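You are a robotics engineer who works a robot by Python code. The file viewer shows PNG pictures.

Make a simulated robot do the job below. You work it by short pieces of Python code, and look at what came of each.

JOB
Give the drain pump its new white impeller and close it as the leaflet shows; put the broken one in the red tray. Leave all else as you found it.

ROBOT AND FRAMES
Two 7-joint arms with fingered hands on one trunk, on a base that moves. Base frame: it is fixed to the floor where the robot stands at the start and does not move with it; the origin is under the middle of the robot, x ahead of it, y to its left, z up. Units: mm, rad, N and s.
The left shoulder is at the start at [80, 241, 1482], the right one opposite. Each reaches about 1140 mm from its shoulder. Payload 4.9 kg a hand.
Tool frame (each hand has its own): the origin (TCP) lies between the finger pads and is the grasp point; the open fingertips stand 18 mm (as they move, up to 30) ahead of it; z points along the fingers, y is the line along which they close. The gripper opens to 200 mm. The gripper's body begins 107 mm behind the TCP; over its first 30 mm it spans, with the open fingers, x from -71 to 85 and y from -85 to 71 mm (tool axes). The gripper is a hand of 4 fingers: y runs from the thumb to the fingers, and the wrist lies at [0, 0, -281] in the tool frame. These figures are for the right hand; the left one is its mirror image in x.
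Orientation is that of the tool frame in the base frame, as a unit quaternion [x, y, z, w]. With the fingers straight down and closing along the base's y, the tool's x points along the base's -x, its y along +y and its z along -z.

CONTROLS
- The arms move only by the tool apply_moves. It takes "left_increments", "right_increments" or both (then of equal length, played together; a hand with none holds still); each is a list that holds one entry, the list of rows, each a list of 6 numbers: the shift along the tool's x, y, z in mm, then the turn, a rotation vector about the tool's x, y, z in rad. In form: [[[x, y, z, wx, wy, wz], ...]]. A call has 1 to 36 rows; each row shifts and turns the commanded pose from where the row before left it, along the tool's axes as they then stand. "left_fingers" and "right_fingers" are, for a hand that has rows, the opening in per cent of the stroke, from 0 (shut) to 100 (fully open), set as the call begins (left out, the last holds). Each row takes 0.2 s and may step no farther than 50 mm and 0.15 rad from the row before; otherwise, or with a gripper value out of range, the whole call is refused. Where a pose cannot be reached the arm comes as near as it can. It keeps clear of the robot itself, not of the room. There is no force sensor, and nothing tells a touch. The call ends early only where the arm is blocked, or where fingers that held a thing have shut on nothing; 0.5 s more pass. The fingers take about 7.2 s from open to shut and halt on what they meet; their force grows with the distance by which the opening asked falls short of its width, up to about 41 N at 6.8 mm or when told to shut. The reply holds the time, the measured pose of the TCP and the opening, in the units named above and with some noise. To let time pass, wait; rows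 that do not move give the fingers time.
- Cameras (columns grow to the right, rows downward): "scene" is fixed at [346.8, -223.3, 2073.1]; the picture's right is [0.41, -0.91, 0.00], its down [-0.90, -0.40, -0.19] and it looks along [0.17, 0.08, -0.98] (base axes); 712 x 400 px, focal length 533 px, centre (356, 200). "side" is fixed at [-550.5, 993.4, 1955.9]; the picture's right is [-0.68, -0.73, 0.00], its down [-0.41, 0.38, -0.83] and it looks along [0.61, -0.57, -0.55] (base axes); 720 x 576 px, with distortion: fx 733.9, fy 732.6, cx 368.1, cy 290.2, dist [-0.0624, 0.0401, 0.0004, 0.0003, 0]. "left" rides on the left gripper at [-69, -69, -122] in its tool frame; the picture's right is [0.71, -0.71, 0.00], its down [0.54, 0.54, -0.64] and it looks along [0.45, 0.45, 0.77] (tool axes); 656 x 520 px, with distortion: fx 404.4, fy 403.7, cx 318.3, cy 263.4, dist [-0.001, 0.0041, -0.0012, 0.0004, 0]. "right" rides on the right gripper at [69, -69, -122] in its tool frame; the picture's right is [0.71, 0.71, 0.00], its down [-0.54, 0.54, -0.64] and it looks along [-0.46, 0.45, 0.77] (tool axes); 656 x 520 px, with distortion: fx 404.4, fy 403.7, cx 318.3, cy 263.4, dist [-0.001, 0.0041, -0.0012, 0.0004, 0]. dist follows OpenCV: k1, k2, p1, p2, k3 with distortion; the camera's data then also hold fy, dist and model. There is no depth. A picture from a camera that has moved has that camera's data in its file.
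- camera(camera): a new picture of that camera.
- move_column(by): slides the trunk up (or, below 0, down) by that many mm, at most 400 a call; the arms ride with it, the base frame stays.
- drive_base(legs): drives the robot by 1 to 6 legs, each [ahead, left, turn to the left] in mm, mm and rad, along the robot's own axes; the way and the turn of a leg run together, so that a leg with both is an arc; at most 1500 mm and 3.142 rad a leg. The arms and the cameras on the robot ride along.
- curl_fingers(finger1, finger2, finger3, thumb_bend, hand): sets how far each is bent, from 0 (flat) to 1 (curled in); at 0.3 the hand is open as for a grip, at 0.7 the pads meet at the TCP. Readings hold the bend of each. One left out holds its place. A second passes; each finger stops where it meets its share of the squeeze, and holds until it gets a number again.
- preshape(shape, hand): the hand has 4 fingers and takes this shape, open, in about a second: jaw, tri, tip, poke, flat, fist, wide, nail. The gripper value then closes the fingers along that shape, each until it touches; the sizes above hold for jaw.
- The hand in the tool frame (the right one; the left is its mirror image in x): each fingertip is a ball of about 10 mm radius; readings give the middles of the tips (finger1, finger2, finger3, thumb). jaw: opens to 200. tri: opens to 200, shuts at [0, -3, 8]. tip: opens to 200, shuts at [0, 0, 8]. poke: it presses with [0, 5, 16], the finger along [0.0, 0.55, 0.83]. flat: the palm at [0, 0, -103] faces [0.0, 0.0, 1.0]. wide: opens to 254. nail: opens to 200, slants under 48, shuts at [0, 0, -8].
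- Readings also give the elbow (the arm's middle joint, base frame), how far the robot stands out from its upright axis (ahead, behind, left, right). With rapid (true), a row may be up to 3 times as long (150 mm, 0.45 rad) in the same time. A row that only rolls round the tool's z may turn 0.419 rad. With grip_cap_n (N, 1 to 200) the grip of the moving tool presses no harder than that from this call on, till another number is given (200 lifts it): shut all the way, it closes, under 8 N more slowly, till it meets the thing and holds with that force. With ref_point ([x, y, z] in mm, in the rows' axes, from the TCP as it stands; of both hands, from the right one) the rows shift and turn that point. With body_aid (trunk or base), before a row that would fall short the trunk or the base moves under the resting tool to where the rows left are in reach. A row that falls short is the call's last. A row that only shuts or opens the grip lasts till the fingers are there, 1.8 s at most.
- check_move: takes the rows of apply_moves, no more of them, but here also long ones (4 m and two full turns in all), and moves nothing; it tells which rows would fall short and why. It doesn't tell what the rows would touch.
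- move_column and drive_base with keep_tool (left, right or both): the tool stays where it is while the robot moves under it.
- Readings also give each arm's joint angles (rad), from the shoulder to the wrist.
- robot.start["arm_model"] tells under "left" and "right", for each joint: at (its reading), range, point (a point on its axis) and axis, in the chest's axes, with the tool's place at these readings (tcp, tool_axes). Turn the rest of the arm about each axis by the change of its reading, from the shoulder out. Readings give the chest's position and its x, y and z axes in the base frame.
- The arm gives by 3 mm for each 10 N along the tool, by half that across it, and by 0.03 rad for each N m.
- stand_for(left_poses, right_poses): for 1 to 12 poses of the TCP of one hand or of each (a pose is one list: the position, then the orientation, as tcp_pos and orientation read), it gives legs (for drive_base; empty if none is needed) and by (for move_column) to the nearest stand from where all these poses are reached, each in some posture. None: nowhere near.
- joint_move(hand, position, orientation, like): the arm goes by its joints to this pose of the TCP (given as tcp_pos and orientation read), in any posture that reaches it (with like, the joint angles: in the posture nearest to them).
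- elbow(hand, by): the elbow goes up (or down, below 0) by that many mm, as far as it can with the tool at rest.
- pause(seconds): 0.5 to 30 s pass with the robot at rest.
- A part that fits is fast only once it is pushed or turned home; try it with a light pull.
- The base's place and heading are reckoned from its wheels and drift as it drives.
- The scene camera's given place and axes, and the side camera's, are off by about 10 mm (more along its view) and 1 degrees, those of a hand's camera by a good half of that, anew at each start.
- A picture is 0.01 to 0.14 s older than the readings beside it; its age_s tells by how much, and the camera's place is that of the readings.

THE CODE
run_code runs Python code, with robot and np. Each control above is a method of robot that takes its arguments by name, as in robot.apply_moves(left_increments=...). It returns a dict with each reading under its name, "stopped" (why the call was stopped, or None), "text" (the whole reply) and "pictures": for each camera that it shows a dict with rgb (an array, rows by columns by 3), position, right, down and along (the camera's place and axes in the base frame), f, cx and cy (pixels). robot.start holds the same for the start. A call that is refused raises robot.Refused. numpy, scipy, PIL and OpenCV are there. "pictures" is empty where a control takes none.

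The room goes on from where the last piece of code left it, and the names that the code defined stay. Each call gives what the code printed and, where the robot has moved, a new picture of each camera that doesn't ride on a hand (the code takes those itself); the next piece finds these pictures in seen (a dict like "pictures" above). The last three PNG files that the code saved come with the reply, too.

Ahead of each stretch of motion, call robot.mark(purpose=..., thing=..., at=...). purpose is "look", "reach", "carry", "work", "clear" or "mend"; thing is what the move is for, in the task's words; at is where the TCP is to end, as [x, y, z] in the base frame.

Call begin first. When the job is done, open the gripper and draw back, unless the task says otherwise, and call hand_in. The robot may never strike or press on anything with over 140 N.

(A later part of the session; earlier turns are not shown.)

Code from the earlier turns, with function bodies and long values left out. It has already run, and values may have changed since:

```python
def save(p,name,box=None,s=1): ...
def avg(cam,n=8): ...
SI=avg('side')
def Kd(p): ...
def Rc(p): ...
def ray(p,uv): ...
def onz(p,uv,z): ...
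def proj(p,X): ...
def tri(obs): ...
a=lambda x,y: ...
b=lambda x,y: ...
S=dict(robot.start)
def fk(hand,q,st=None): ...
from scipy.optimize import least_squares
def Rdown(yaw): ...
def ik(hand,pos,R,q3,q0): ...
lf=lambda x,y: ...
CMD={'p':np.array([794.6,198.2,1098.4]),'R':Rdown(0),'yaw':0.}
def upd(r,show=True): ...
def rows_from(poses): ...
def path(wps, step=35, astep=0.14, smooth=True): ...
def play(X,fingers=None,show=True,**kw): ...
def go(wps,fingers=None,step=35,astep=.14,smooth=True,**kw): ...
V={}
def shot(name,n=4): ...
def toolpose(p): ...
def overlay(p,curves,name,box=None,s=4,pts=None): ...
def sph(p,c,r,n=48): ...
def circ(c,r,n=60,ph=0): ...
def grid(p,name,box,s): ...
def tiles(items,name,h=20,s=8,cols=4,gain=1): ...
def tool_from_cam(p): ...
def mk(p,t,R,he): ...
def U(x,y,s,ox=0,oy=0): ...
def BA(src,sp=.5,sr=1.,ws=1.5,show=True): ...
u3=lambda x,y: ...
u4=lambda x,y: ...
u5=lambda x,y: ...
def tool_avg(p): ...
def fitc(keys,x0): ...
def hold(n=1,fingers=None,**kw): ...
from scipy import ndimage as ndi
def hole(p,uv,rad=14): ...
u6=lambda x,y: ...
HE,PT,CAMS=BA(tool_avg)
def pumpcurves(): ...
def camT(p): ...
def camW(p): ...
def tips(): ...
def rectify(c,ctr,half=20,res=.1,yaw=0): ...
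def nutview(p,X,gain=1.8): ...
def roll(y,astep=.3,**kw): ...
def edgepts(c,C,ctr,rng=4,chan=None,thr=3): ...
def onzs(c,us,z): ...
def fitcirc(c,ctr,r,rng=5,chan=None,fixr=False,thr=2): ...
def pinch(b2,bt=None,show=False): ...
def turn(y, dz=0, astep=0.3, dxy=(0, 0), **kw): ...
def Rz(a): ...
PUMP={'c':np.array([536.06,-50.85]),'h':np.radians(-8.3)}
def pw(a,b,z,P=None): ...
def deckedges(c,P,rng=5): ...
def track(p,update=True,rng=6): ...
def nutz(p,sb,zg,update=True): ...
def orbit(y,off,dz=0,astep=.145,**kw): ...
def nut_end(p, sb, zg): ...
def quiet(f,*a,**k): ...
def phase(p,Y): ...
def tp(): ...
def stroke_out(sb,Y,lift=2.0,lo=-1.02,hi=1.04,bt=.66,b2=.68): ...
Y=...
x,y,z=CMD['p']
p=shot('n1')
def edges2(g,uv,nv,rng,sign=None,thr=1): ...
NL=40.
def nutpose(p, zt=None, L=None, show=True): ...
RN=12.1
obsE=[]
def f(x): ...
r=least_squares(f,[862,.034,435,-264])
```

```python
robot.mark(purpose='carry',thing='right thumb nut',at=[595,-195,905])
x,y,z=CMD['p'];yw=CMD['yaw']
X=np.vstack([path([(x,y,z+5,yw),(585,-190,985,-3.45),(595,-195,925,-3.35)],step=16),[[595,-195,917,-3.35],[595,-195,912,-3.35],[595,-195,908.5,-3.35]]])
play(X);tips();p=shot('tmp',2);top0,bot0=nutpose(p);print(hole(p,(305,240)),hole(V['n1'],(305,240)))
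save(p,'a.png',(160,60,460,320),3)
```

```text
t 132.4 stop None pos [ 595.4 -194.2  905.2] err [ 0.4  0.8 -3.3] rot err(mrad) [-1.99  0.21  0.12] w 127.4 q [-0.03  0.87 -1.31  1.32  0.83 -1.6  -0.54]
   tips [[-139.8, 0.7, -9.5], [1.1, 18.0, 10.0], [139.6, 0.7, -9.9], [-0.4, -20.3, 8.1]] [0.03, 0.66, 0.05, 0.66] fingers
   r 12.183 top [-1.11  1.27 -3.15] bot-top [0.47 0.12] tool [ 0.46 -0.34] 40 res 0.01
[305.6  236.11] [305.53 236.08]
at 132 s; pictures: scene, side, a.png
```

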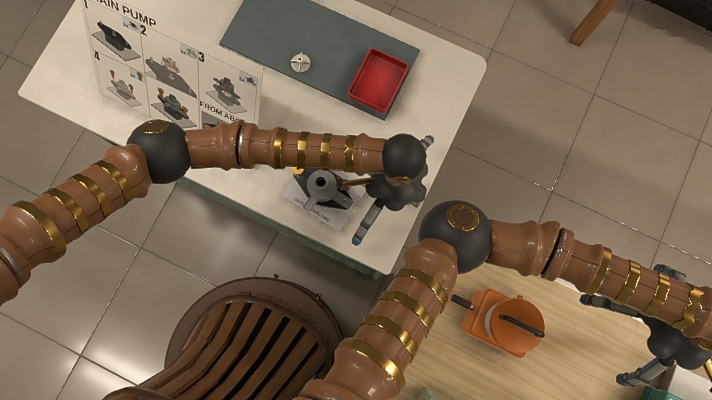

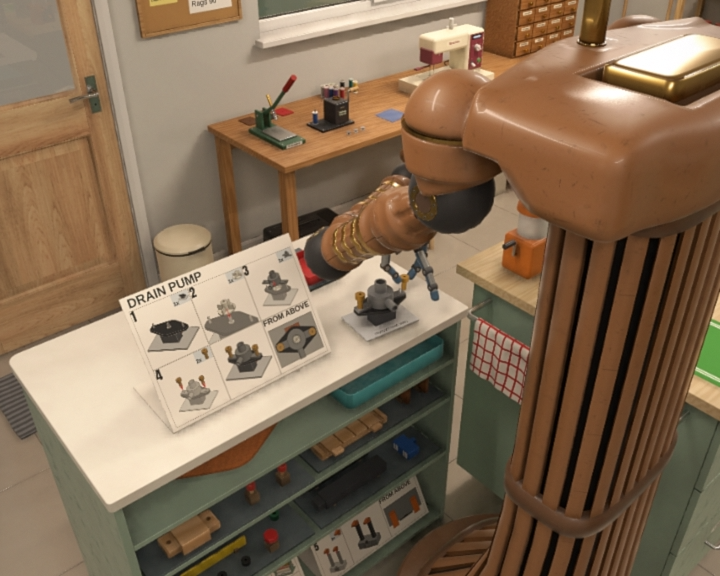

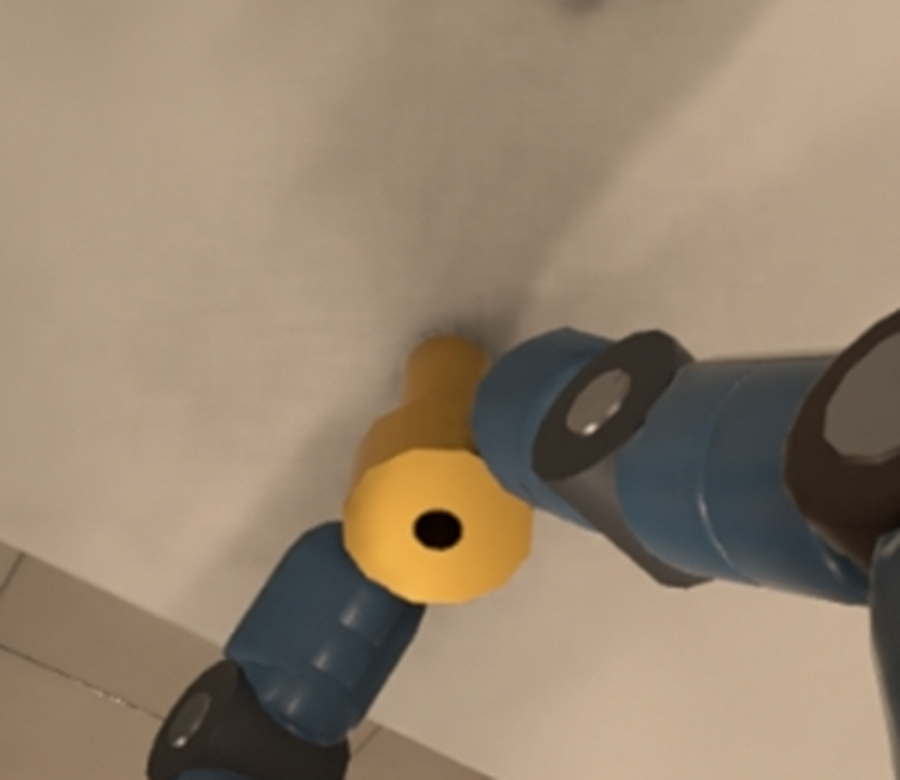

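```python
print(S['chest position'],S['robot x, y, heading'],S['trunk travel left (down, up)'],S['right_tcp_pos'])
def touch_down(step=1.2,nmax=5,thr=.45,u0=None,getu=None):
    getu=getu or (lambda p:hole(p,(305,240),18))
    if u0 is None: u0=getu(V['tmp'])
    for i in range(nmax):
        play([np.r_[CMD['p']-[0,0,step],CMD['yaw']]]);p=shot('tmp',2);u=getu(p);print('   shift',u-u0,tp(),tool_from_cam(p)[0])
        if np.linalg.norm(u-u0)>thr: return True
    return False
print(touch_down());nutpose(V['tmp']);save(V['tmp'],'a.png',(160,60,460,320),3)
```

```text
[7.0, -3.6, 1482.3] [-2.5, 1.3, -0.002] [-500.0, 340.0] [519.5, -727.2, 1049.6]
t 132.8 stop None pos [ 595.2 -195.2  905.9] err [ 0.2 -0.2 -1.4] rot err(mrad) [-1.99  0.21  2.11] w 127.4 q [-0.03  0.87 -1.31  1.33  0.83 -1.6  -0.54]
   shift [-0. -0.] [  1.1  18.   10.   -0.4 -20.3   8.1] [ 595.53 -197.08  906.59]
t 133.4 stop None pos [ 595.4 -196.   902.3] err [ 0.4 -1.  -3.8] rot err(mrad) [-3.98  0.42  0.12] w 127.4 q [-0.03  0.87 -1.31  1.32  0.83 -1.6  -0.54]
   shift [0.03 0.52] [  1.1  18.   10.   -0.4 -20.3   8.1] [ 594.67 -197.19  904.38]
True
   r 12.210 top [-1.07  1.23 -2.88] bot-top [0.46 0.29] tool [ 0.37 -0.56] 40 res 0.04
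at 133 s; pictures: scene, side, a.png
```

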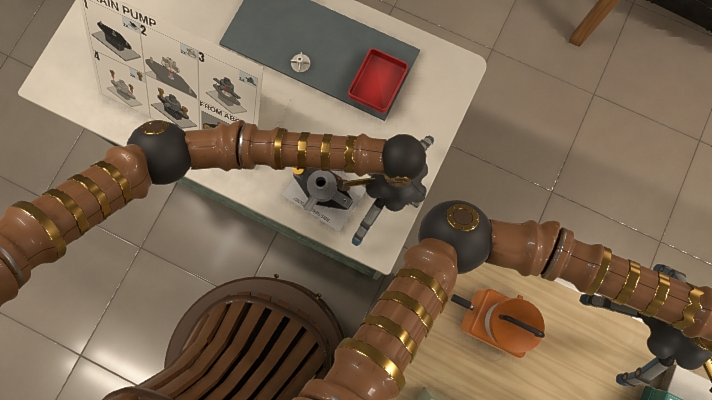

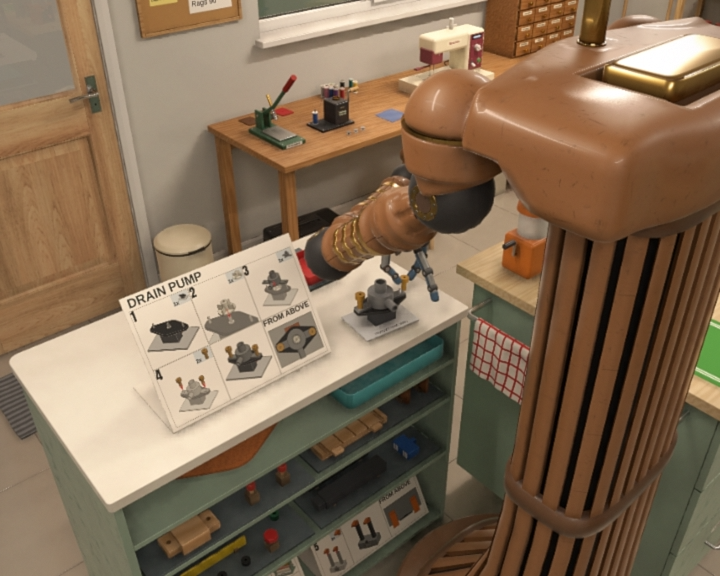

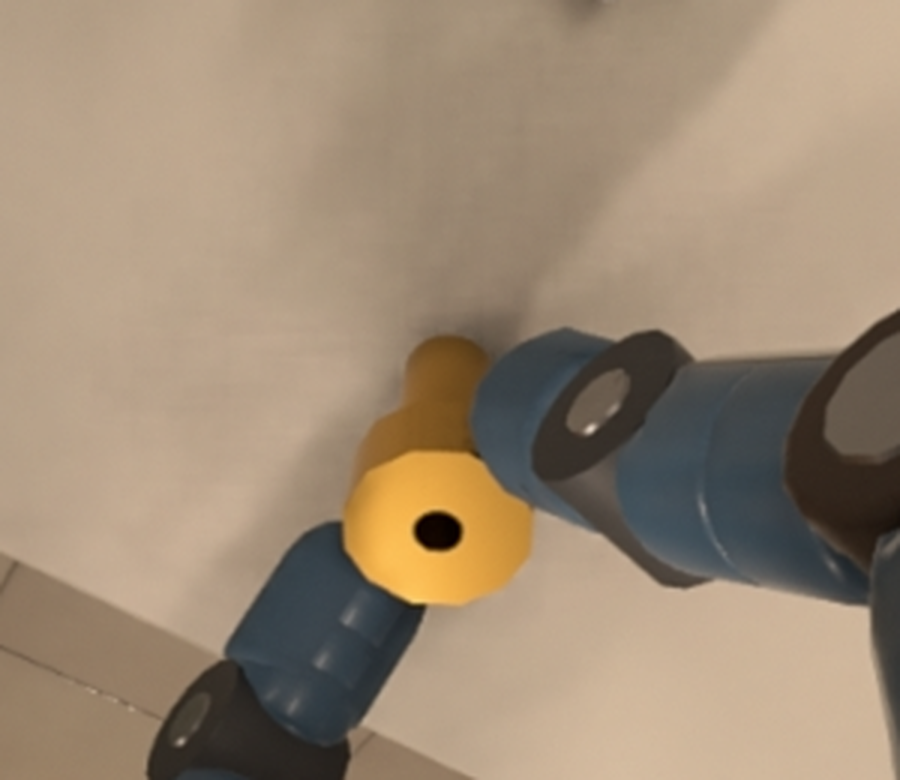

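```python
robot.mark(purpose='clear',thing='right thumb nut',at=[595,-195,905])
NUT1={'cmd':CMD['p'].copy(),'yaw':CMD['yaw']}
pinch(.635,.63);p=shot('n1down',2);top,bot=nutpose(p);NUT1['top']=top+tool_avg(p)[0];print(NUT1);save(p,'a.png',None,1.5)
```

```text
tips [[-139.8, 0.7, -9.5], [-0.7, 27.8, 8.1], [139.6, 0.7, -9.9], [-0.5, -28.3, 7.9]] [0.03, 0.63, 0.05, 0.63] fingers
   r 12.245 top [-0.28  2.36 -2.53] bot-top [ 0.09 -0.06] tool [ 0.09 -0.09] 40 res 0.00
{'cmd': array([ 595. , -195. ,  906.1]), 'yaw': -3.35, 'top': array([ 594.6 , -194.17,  900.45])}
at 135 s; pictures: scene, side, a.png
```

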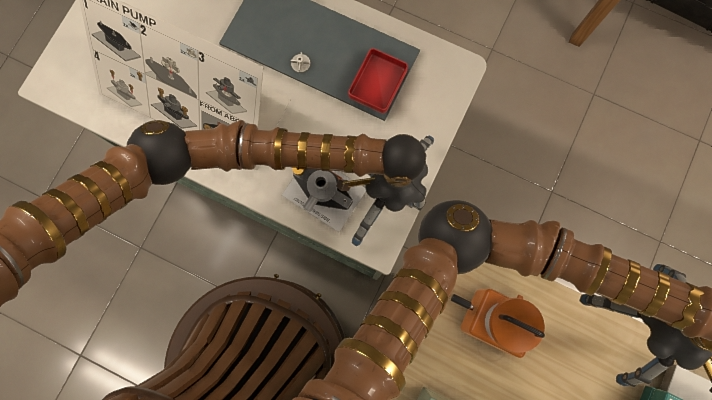

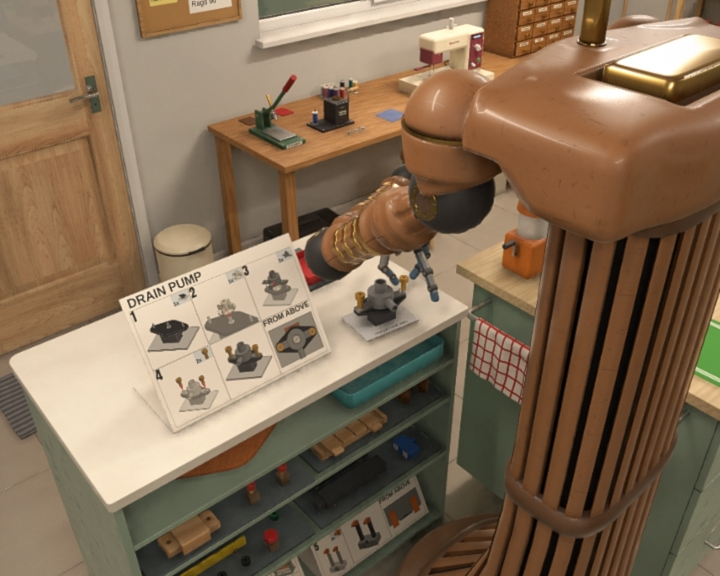

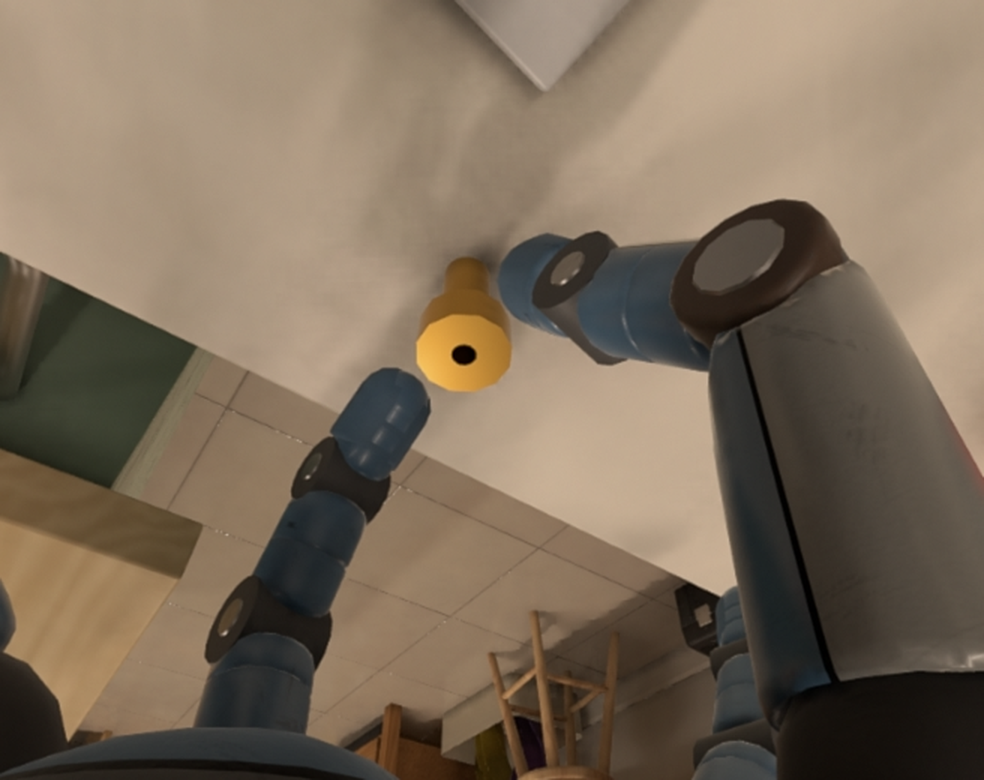

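```python
c=camW(V['v0']);print('leaflet foot',onz(c,(546,217),864),onz(c,(452,75),864))
o,v1=ray(c,(258,510));_,v2=ray(c,(535,409));n=np.cross(v1,v2);o2,v=ray(SI,lf(892,65));print(o2+v*((o-o2)@n)/(v@n))
YL=pw(0,59.85,964.3);YM=PUMP['h']-np.radians(270);print(YL,YM)
robot.mark(purpose='reach',thing='left thumb nut of the drain pump',at=[544,9,968])
upd(robot.curl_fingers(finger1=.45,hand='left'));tips()
go([(595,-195,935,-3.35),(590,-175,1015,-3.6),(560,-50,1022,-5.0),(YL[0],YL[1],1008,-5.6),(YL[0],YL[1],992,YM-.85)],step=22)
p=shot('l0',3);c=camW(p);u=hole(p,proj(c,YL)[0]);print(onz(c,u,964.3));save(p,'a.png',None,2)
```

```text
leaflet foot [519.35 126.74 864.  ] [709.64 118.7  864.  ]
[ 666.94  116.35 1124.03]
[543.32   9.44 964.3 ] -4.861845153228189
t 135.9 stop None pos [ 595.3 -196.   902. ] err [ 0.3 -1.  -4.1] rot err(mrad) [-1.99  0.21  0.12] w 92.2 q [-0.03  0.87 -1.31  1.32  0.83 -1.6  -0.54]
   tips [[-103.2, 0.6, 7.9], [-0.7, 27.8, 8.1], [139.6, 0.7, -9.9], [-0.5, -28.3, 7.9]] [0.32, 0.63, 0.05, 0.63] fingers
t 140.8 stop None pos [542.8   9.6 991.8] err [-0.52  0.16 -0.2 ] rot err(mrad) [-1.35 -2.48 -1.83] w 62.6 q [ 0.54  1.17 -1.77  1.95  1.12 -1.55 -2.69]
[543.59   9.15 964.3 ]
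at 141 s; pictures: scene, side, a.png
```

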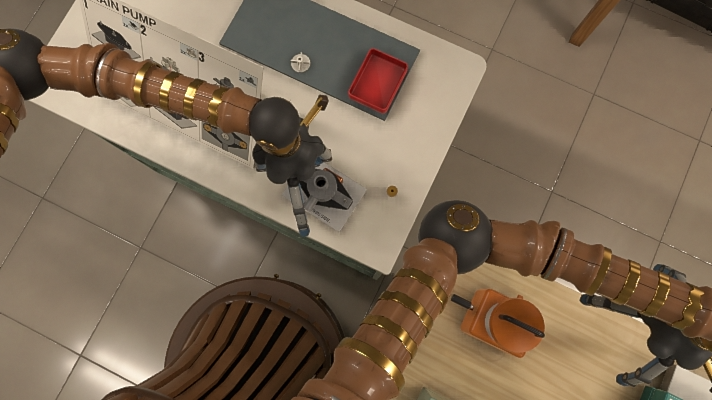

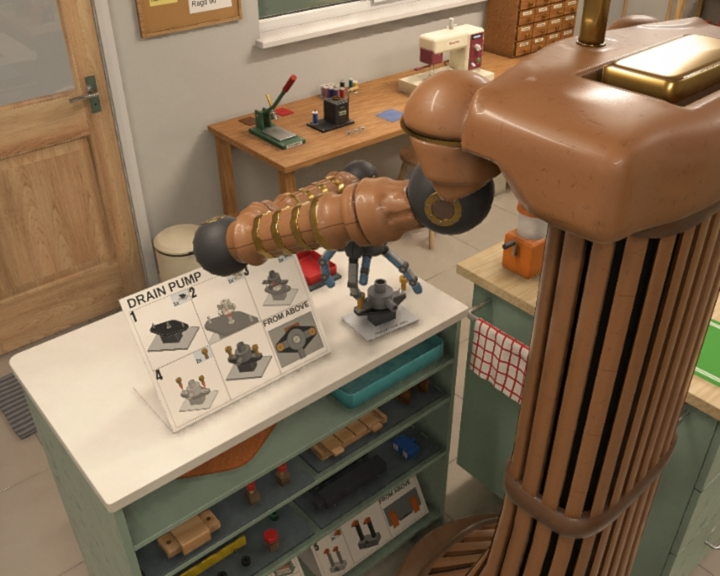

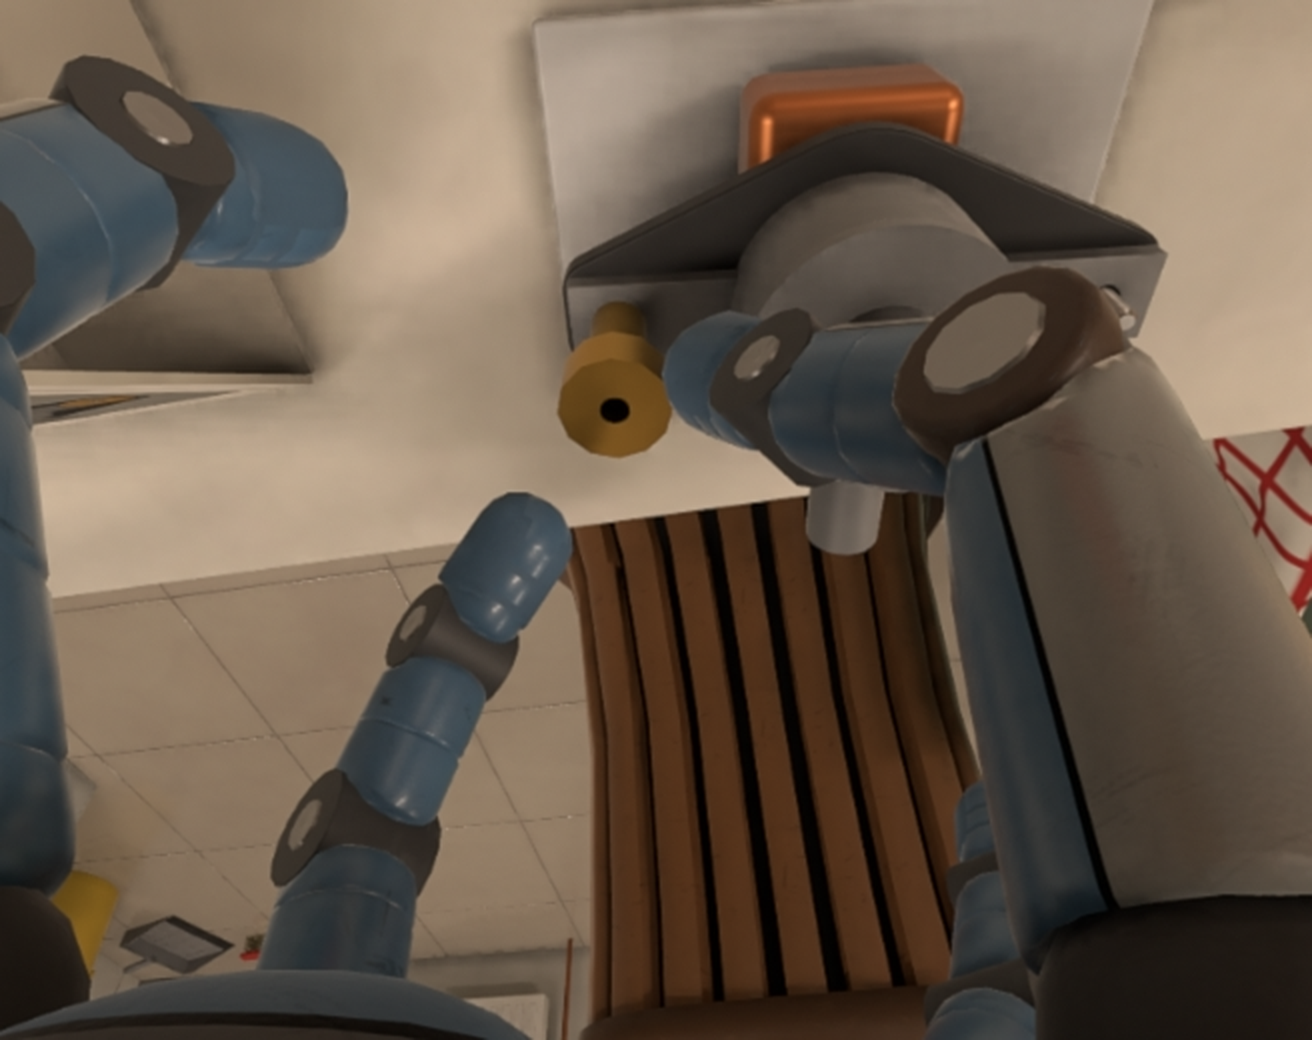

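```python
YL=np.array([543.5,9.2,964.3])
go([(YL[0],YL[1],968.0,YM-.9)],step=8,grip_cap_n=200);p=shot('l1',2);nutpose(p);print(phase(p,YL))
robot.mark(purpose='work',thing='left thumb nut: unscrew',at=[544,9,968])
pinch(.70,.66);p=shot('tmp',2);nutpose(p);print(phase(p,YL))
go([(*CMD['p'],YM-.9+.42)],astep=.12);tips();p=shot('tmp',2);nutpose(p);print(phase(p,YL));save(p,'a.png',(150,50,600,350),2.5)
```

```text
t 142.1 stop None pos [542.    8.9 967.6] err [-1.5 -0.3 -0.4] rot err(mrad) [4.76 5.41 4.5 ] w 62.6 q [ 0.53  1.16 -1.8   1.92  1.1  -1.52 -2.74]
   r 12.185 top [ 2.02  0.63 -3.13] bot-top [-0.04 -0.01] tool [-0.03 -0.25] 40 res 0.04
-9.7
   tips [[-73.1, 0.2, 7.8], [1.6, 17.9, 12.7], [139.6, 0.7, -9.9], [-0.3, -21.1, 8.2]] [0.45, 0.65, 0.05, 0.66] fingers
   r 12.078 top [ 2.39  0.16 -4.22] bot-top [ 0.11 -0.08] tool [-0.12 -0.48] 40 res 0.05
-9.1
t 144.8 stop None pos [541.7   8.1 968.6] err [-1.8 -1.1  0.6] rot err(mrad) [ 0.84  7.16 -5.1 ] w 60.6 q [ 0.55  1.09 -1.75  1.92  1.06 -1.58 -2.37]
   tips [[-73.1, 0.2, 7.8], [-0.1, 17.5, 13.0], [139.6, 0.7, -9.9], [0.0, -21.2, 8.3]] [0.45, 0.65, 0.05, 0.66] fingers
   r 12.072 top [ 2.44  0.27 -4.29] bot-top [0.19 0.04] tool [-0.29 -0.41] 40 res 0.05
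12.1
at 145 s; pictures: scene, side, a.png
```

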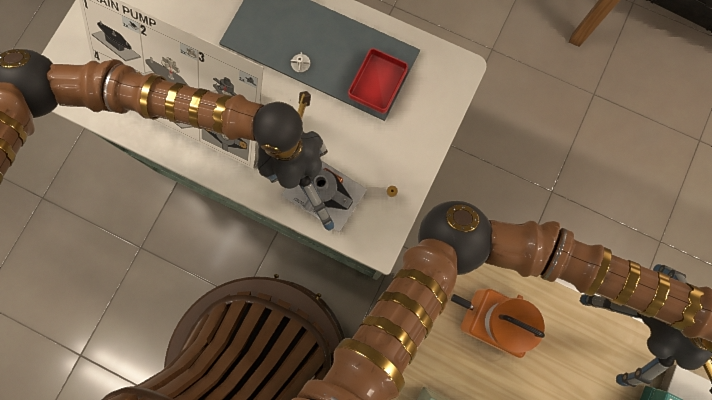

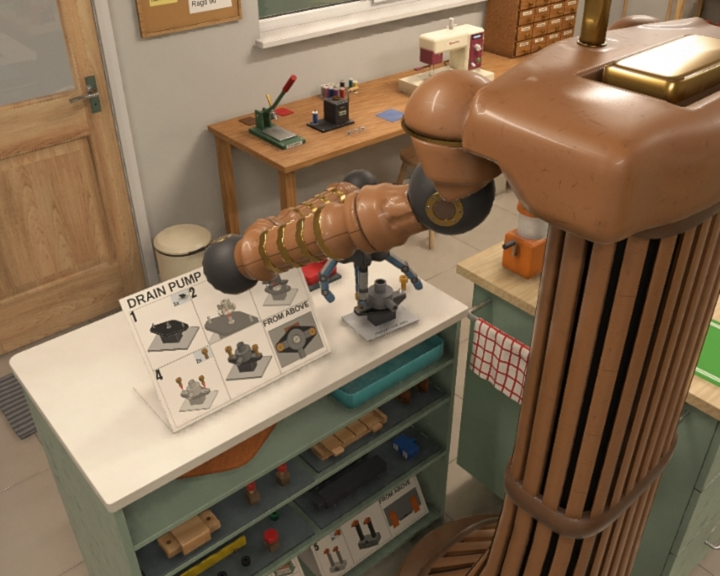

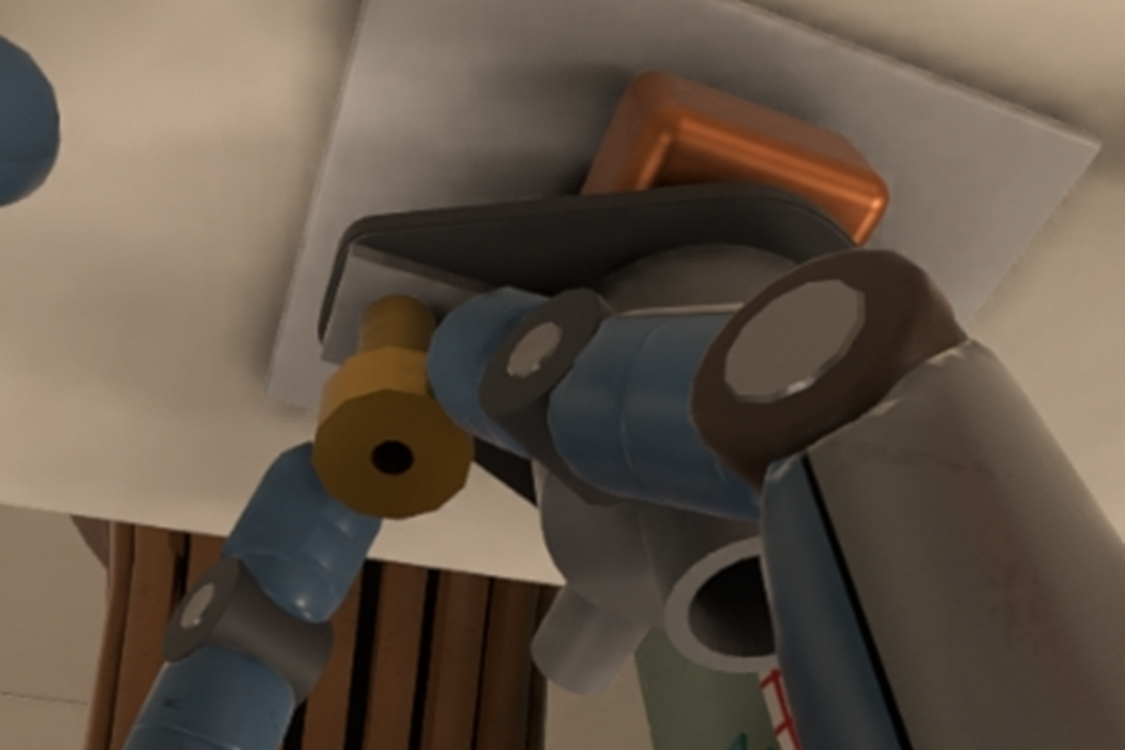

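```python
def finish_out_L(Y,lo=-1.02,hi=1.04,lift=.4,chk=False):
    r=turn(YM+hi,lift,.3,show=False);p=shot('end',2);Ye,miss,rr,n=nut_end(p,1,Y[2]+.3);top,bot=nutpose(p,show=False)
    ctr,_r,_n=fitcirc(camW(p),np.r_[PUMP['c'],978],11.2,7,1)
    print('t',S['time_s'],'tips',tp(),'end z %.2f'%Ye[2],miss,'r %.2f'%rr,n,'tilt',(bot-top)[:2],'inlet',ctr[:2],'q',np.array(S['left_joint angles'])[[1,5,6]])
    ENDZ.append(Ye[2])
    if r.get('stopped') or (chk and (ENDZ[-1]-ENDZ[-2]>1.0 or np.linalg.norm((bot-top)[:2])>.8)): print('FREE?');return Y,True
    quiet(pinch,.635,.63)
    tgt=np.r_[Y[:2],Y[2]+.3+4.0]-CMD['p']
    turn(YM+lo,tgt[2],.41,dxy=tgt[:2],show=False);p=shot('tmp',2);top,bot=nutpose(p,show=False)
    Y2=np.r_[Y[:2]+.35*top[:2],Y[2]+.3]
    print('     rel',top,'abs',top+tool_avg(p)[0],'phase',phase(p,Y2),'q7',S['left_joint angles'][6])
    return Y2,np.linalg.norm(top[:2])>3.5
ENDZ=[]
Y,stop=finish_out_L(YL,-.98,1.0)
for i in range(3):
    if stop: break
    quiet(pinch,.68,.66);Y,stop=finish_out_L(Y,-1.0,1.02)
save(V['end'],'a.png',None,1.5);save(V['tmp'],'b.png',None,1.5)
```

```text
t 146.8 tips [  2.4  18.1  13.   -0.2 -21.1   7.5] end z 963.92 [0.35 0.01] r 11.19 61 tilt [ 0.08 -0.37] inlet [535.2  -52.18] q [ 0.87 -1.77 -1.01]
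     rel [ 1.17  0.8  -2.01] abs [544.7    9.9  965.72] phase 12.5 q7 -2.8
t 153.0 tips [  0.8  16.8  11.2   0.1 -20.7   8.7] end z 962.91 [0.49 0.03] r 11.02 72 tilt [ 0.09 -0.4 ] inlet [536.53 -50.72] q [ 0.87 -1.77 -0.98]
     rel [ 2.05  0.04 -3.34] abs [543.51   9.1  965.1 ] phase -2.1 q7 -2.813
t 159.3 tips [  3.2  17.1  10.3   0.9 -21.    8.1] end z 963.06 [0.41 0.02] r 11.09 57 tilt [ 0.04 -0.4 ] inlet [535.32 -51.59] q [ 0.87 -1.76 -0.98]
     rel [-0.05  0.76 -2.78] abs [544.63   8.8  966.2 ] phase 2.1 q7 -2.813
t 165.6 tips [ -1.1  18.5  11.2  -0.4 -20.    8.9] end z 963.80 [0.42 0.02] r 11.13 72 tilt [ 0.19 -0.44] inlet [535.17 -52.09] q [ 0.88 -1.76 -0.99]
     rel [-0.83 -0.1  -2.82] abs [544.02   8.78 965.61] phase -13.8 q7 -2.813
at 168 s; pictures: scene, side, a.png, b.png
```

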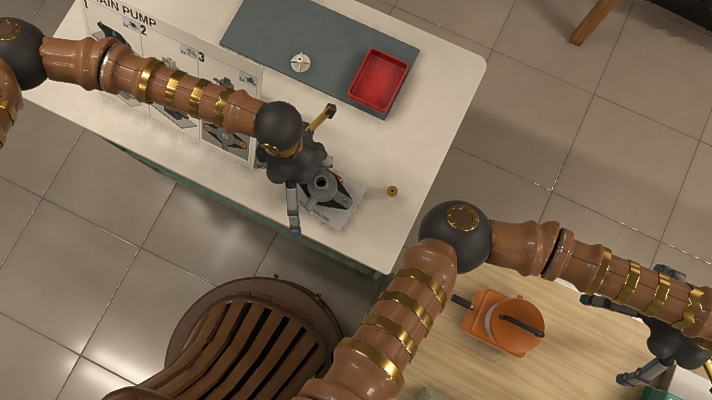

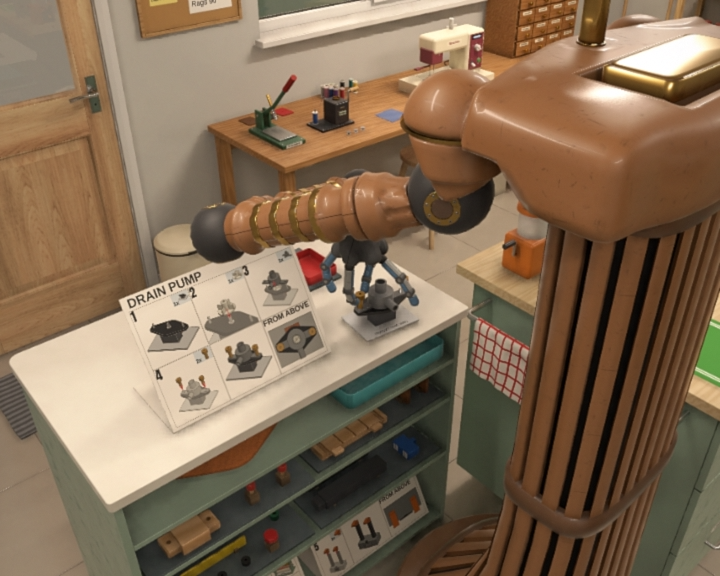

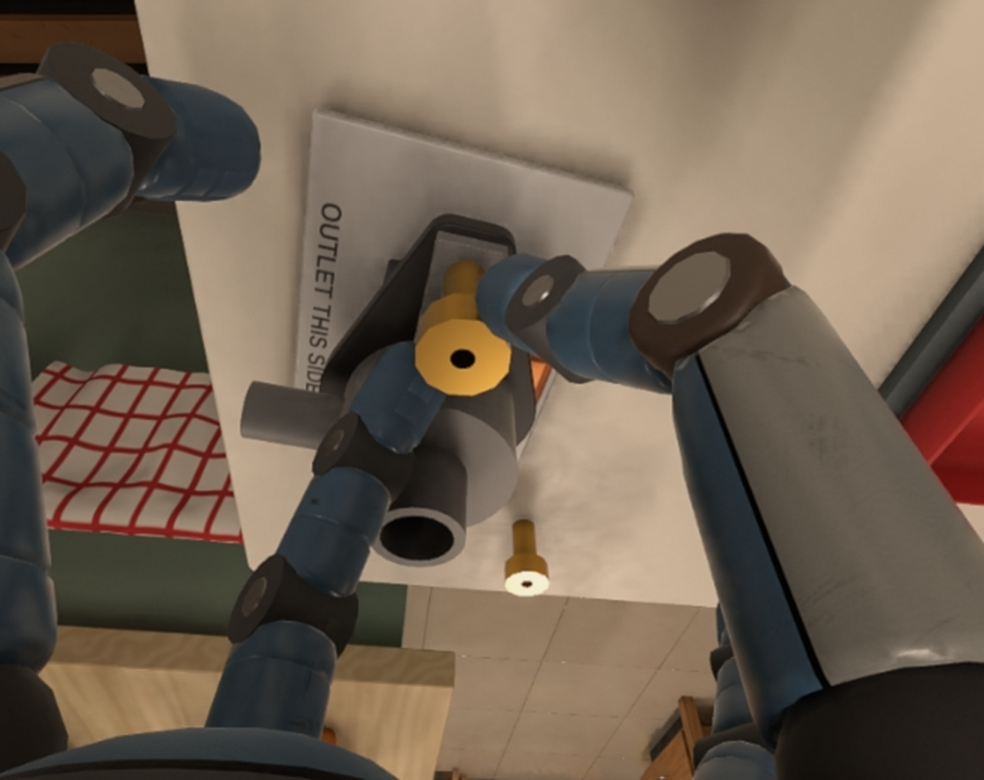

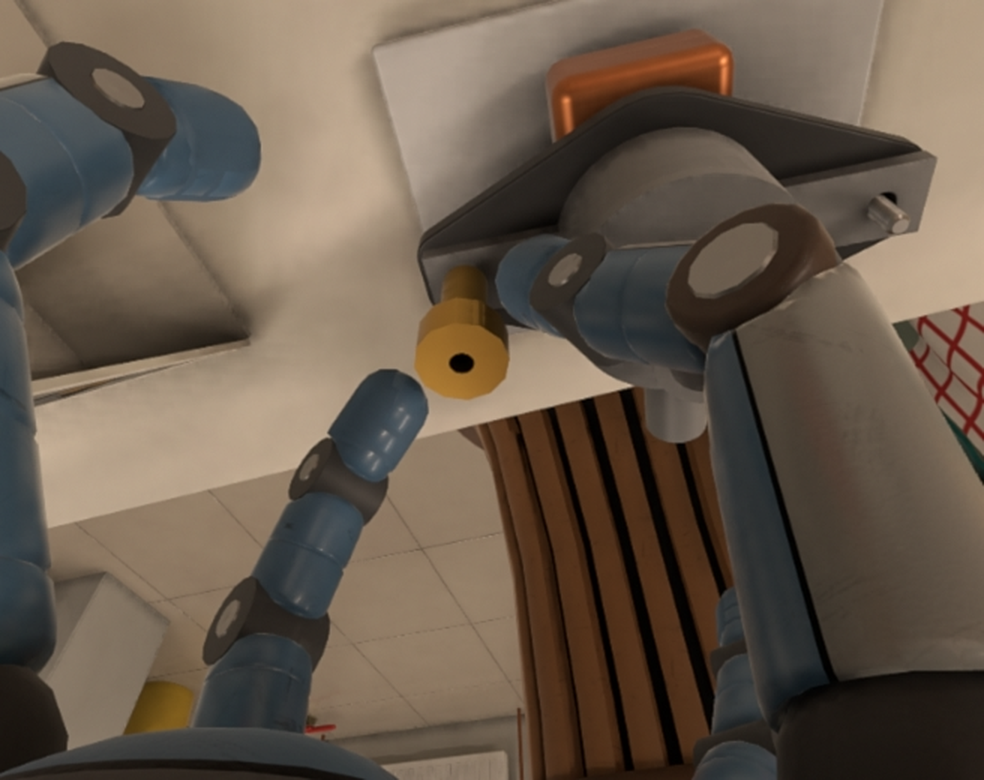

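```python
def track_deck(p,update=True,c=None):
    c=c or camW(p);P=dict(PUMP)
    for rg in (8,3):
        D=deckedges(c,P,rg);X=np.vstack(list(D.values()))
        def f(x):
            Y=(X-x[1:])@Rz(x[0]+.0042)[:2,:2];return Y[:,0]-26.45+.433*(abs(Y[:,1])-40)
        res=least_squares(f,[P['h'],*P['c']],loss='cauchy',f_scale=.15);P={'h':res.x[0],'c':res.x[1:]}
    if update and len(D)==2: PUMP.update(P)
    return c,P,[len(v) for v in D.values()],np.median(abs(res.fun))
def nutzD(p,sb,zg,update=True):
    c,P,n,e=track_deck(p,update);X=pw(0,sb*59.85,zg,P);u=hole(p,proj(c,X)[0]);o,v=ray(c,u);s=((X-o)[:2]@v[:2])/(v[:2]@v[:2]);Yy=o+s*v
    print('     deck',P['c'],'h %.2f'%np.degrees(P['h']),n,'e %.2f'%e,'nut z %.2f'%Yy[2],'miss',(Yy-X)[:2]);return Yy
nutzD(V['l1'],1,964.3,False);nutzD(V['tmp'],1,965.5)
for i in range(8):
    quiet(pinch,.68,.66);Y,stop=finish_out_L(Y,-1.04,1.06);Y[2]=.5*Y[2]+.5*nutzD(V['tmp'],1,Y[2])[2]
    if stop: break
save(V['tmp'],'b.png',None,1.5)
```

```text
deck [534.09 -48.86] h -9.37 [27, 39] e 0.03 nut z 964.69 miss [-0.2  -0.59]
     deck [534.5  -49.55] h -9.28 [28, 39] e 0.02 nut z 965.38 miss [-0.29 -0.66]
t 171.6 tips [  0.7  16.9  10.3  -0.2 -20.2   7.6] end z 963.49 [-0.29 -0.02] r 11.14 62 tilt [ 0.08 -0.38] inlet [534.89 -53.05] q [ 0.89 -1.76 -0.95]
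     rel [ 0.75  0.23 -2.17] abs [544.55   9.23 966.9 ] phase -12.1 q7 -2.848
     deck [534.63 -49.35] h -9.42 [28, 37] e 0.02 nut z 966.48 miss [-0.16 -0.32]
t 178.0 tips [ -2.5  17.4   9.9  -0.2 -20.5   8.8] end z 963.95 [-0.31 -0.03] r 11.16 60 tilt [ 0.22 -0.45] inlet [535.82 -51.99] q [ 0.89 -1.76 -0.94]
     rel [ 0.23 -0.41 -3.39] abs [543.64   9.04 966.18] phase 5.1 q7 -2.843
     deck [534.23 -49.53] h -9.41 [29, 37] e 0.02 nut z 966.35 miss [-0.26 -0.53]
t 184.5 tips [  1.5  18.1  10.6   0.1 -20.7   8.3] end z 964.20 [-0.19 -0.02] r 11.13 59 tilt [ 0.05 -0.38] inlet [535.06 -51.59] q [ 0.89 -1.75 -0.93]
     rel [ 0.15  0.68 -2.72] abs [544.78   9.98 966.78] phase 10.8 q7 -2.852
     deck [535.21 -48.52] h -9.45 [28, 38] e 0.03 nut z 966.78 miss [-0.27 -0.54]
t 190.6 tips [ -8.3  17.3   7.4   0.6 -17.7   8.6] end z 965.63 [1.68 0.16] r 11.12 72 tilt [ 0.16 -0.41] inlet [536.49 -50.58] q [ 0.9  -1.75 -0.93]
     rel [ 2.9  -0.8  -3.36] abs [547.96   9.21 966.79] phase 0.7 q7 -2.85
     deck [537.   -48.86] h -10.79 [26, 36] e 0.02 nut z 966.65 miss [-0.34 -0.68]
t 197.5 tips [  4.5  17.1  10.    0.  -20.    8.2] end z 964.74 [0.01 0.  ] r 11.01 47 tilt [ 0.13 -0.37] inlet [535.85 -49.65] q [ 0.9  -1.75 -0.93]
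     rel [ 1.    1.3  -3.14] abs [547.69   9.76 967.11] phase 6.0 q7 -2.845
     deck [536.79 -48.45] h -10.66 [28, 40] e 0.02 nut z 966.94 miss [-0.29 -0.55]
t 203.9 tips [ -2.8  16.6  10.4  -0.6 -21.8   8.1] end z 965.27 [-0.06 -0.01] r 11.09 58 tilt [ 0.11 -0.33] inlet [535.2  -51.09] q [ 0.9  -1.75 -0.93]
     rel [ 1.83  0.64 -2.87] abs [546.95   9.34 968.19] phase 3.0 q7 -2.843
     deck [535.99 -48.87] h -10.56 [26, 38] e 0.02 nut z 967.79 miss [-0.26 -0.5 ]
t 210.2 tips [ -1.6  16.6  11.   -0.2 -20.7   8.9] end z 965.51 [0.2  0.02] r 11.10 54 tilt [ 0.06 -0.36] inlet [537.24 -51.59] q [ 0.91 -1.74 -0.93]
     rel [ 1.81 -0.19 -2.81] abs [547.72   9.66 967.56] phase -12.8 q7 -2.845
     deck [536.81 -48.43] h -10.66 [26, 39] e 0.02 nut z 967.31 miss [-0.32 -0.65]
t 216.5 tips [  1.9  16.5  10.2   0.  -20.9   7.8] end z 965.69 [-0.01 -0.  ] r 11.10 46 tilt [ 0.05 -0.41] inlet [537.16 -50.57] q [ 0.92 -1.74 -0.92]
     rel [ 0.02  0.09 -2.62] abs [548.31  10.43 967.83] phase -4.6 q7 -2.84
     deck [537.45 -47.68] h -10.79 [26, 39] e 0.03 nut z 967.85 miss [-0.34 -0.68]
at 219 s; pictures: scene, side, b.png
```

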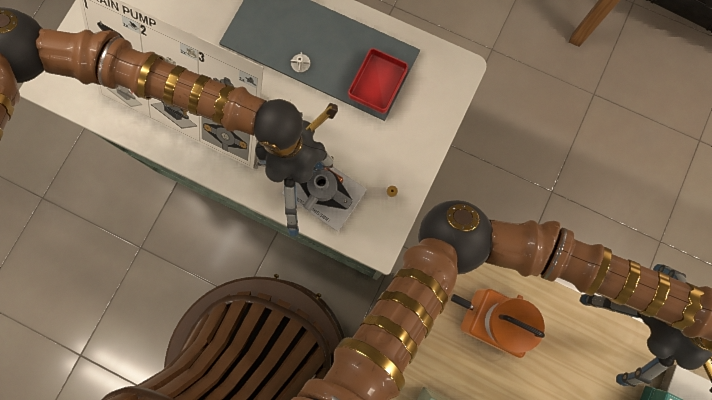

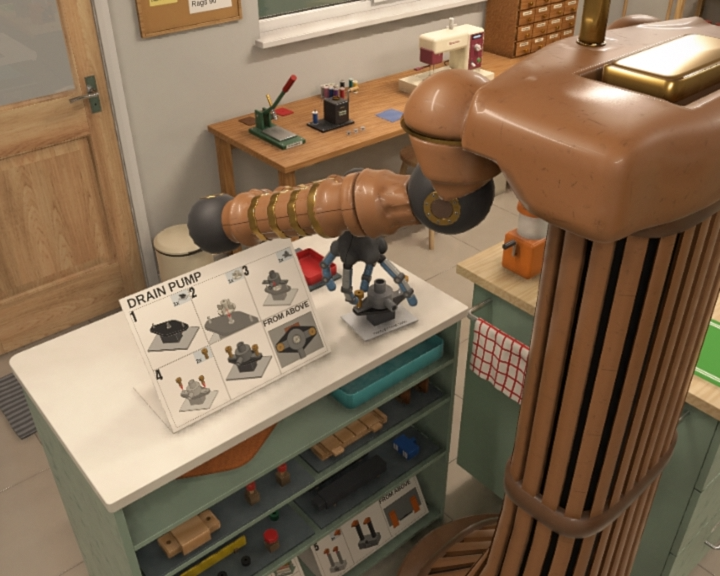

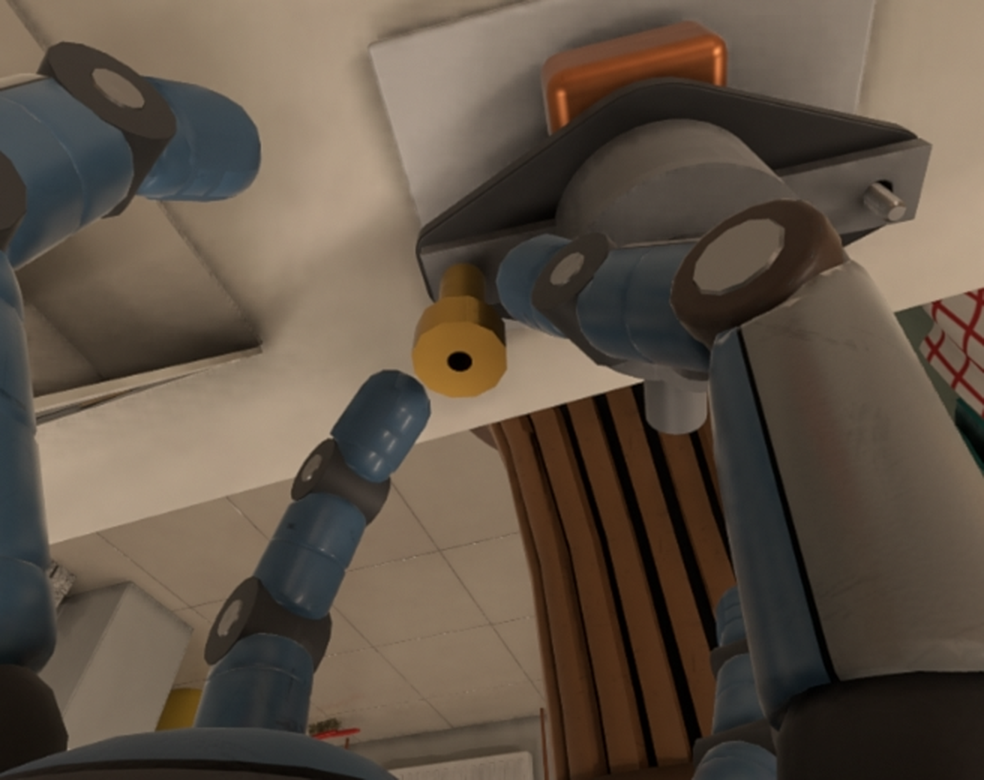

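```python
YM=PUMP['h']-np.radians(270)+.01
for i in range(5):
    quiet(pinch,.68,.66);Y,stop=finish_out_L(Y,-1.02,1.05,lift=.6 if i<2 else 3.2,chk=i>=1)
    if stop: break
    Y[2]=.5*Y[2]+.5*nutzD(V['tmp'],1,Y[2])[2]
save(V['end'],'b.png',(150,80,470,400),3)
```

```text
t 222.5 tips [  3.3  17.4  11.5  -0.1 -21.6   8.5] end z 965.83 [0.35 0.02] r 11.02 53 tilt [-0.15 -0.18] inlet [537.18 -50.02] q [ 0.93 -1.73 -0.96]
     rel [ 1.39  0.49 -2.54] abs [547.4   10.2  968.58] phase 7.0 q7 -2.854
     deck [536.36 -48.09] h -10.61 [27, 39] e 0.03 nut z 968.22 miss [-0.22 -0.42]
t 228.9 tips [ -1.3  18.   11.6  -0.2 -21.3   9.8] end z 964.10 [-1.79 -0.03] r 11.14 59 tilt [ 2.35 -2.05] inlet [537.15 -51.14] q [ 0.94 -1.72 -0.95]
FREE?
at 229 s; pictures: scene, side, b.png
```

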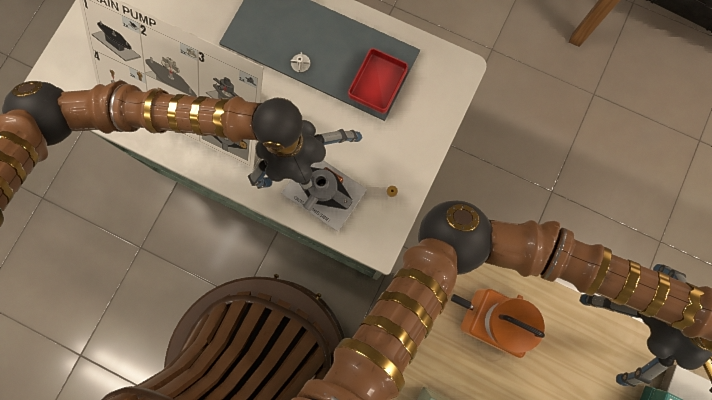

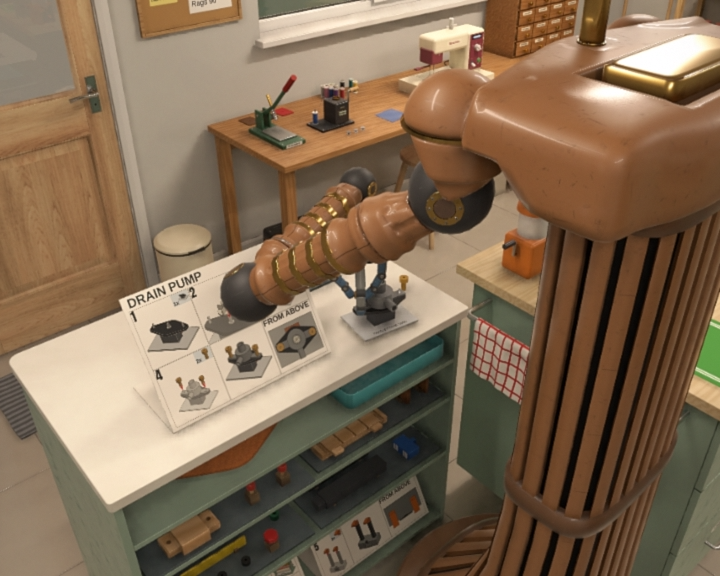

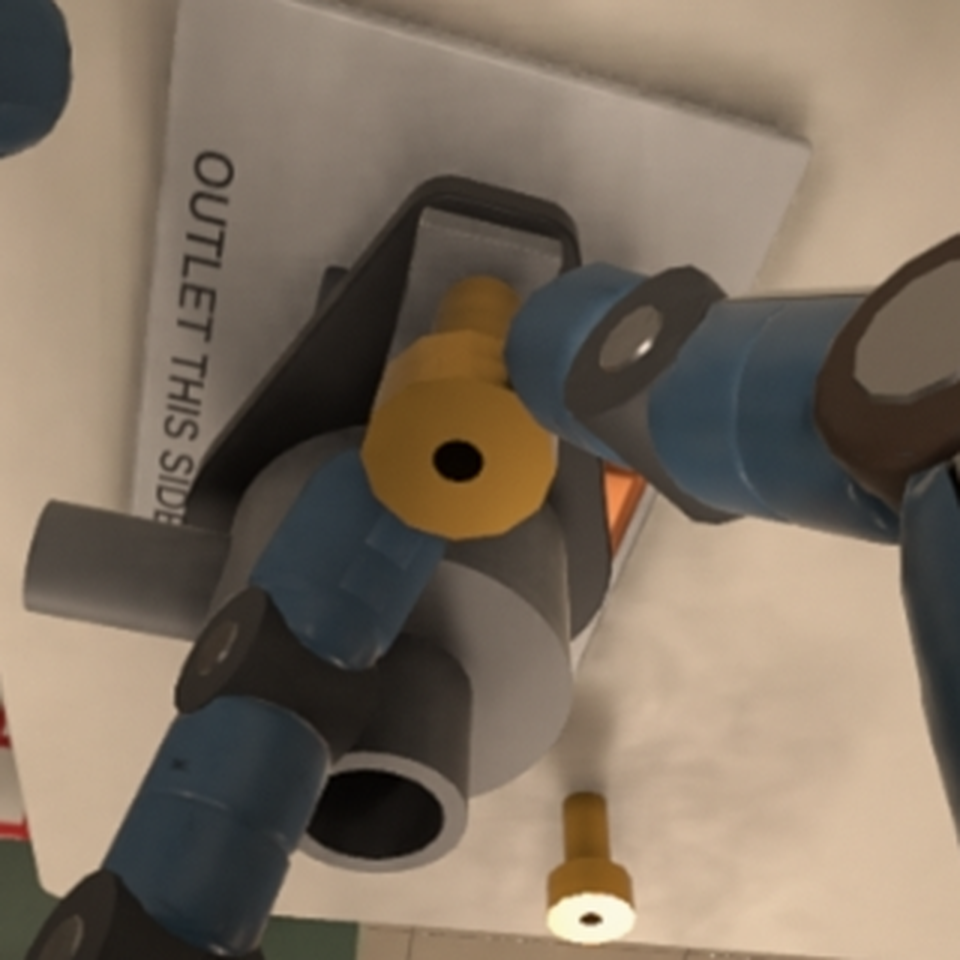

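```python
robot.mark(purpose='carry',thing='left thumb nut',at=[650,-10,905])
x,y,z=CMD['p'];yw=CMD['yaw']
play([(x+1.2,y-.9,z+.5,yw),(x+2,y-1.5,z+2,yw),(x+2,y-1.5,z+5,yw),(x+2,y-1.5,z+8,yw),(x+2,y-1.5,z+12,yw),(x+2,y-1.5,z+16,yw)]);tips()
p=shot('n2');nutpose(p);print(nut_end(p,1,982));save(p,'a.png',(150,60,470,380),3)
```

```text
t 230.6 stop None pos [548.8   7.  986.7] err [-0.56 -1.76 -2.07] rot err(mrad) [-1.88  0.68  1.31] w 60.2 q [ 0.56  0.95 -1.61  1.93  0.97 -1.74 -0.95]
   tips [[-73.1, 0.2, 7.8], [-1.3, 18.0, 11.6], [139.6, 0.7, -9.9], [-0.2, -21.3, 9.8]] [0.45, 0.66, 0.05, 0.66] fingers
   r 12.122 top [-1.74  2.39 -3.77] bot-top [1.39 1.31] tool [ 0.22 -1.97] 40 res 0.05
(array([547.13,  10.73, 980.64]), array([-0.25, -0.  ]), np.float64(10.974691968595556), 46)
at 231 s; pictures: scene, side, a.png
```

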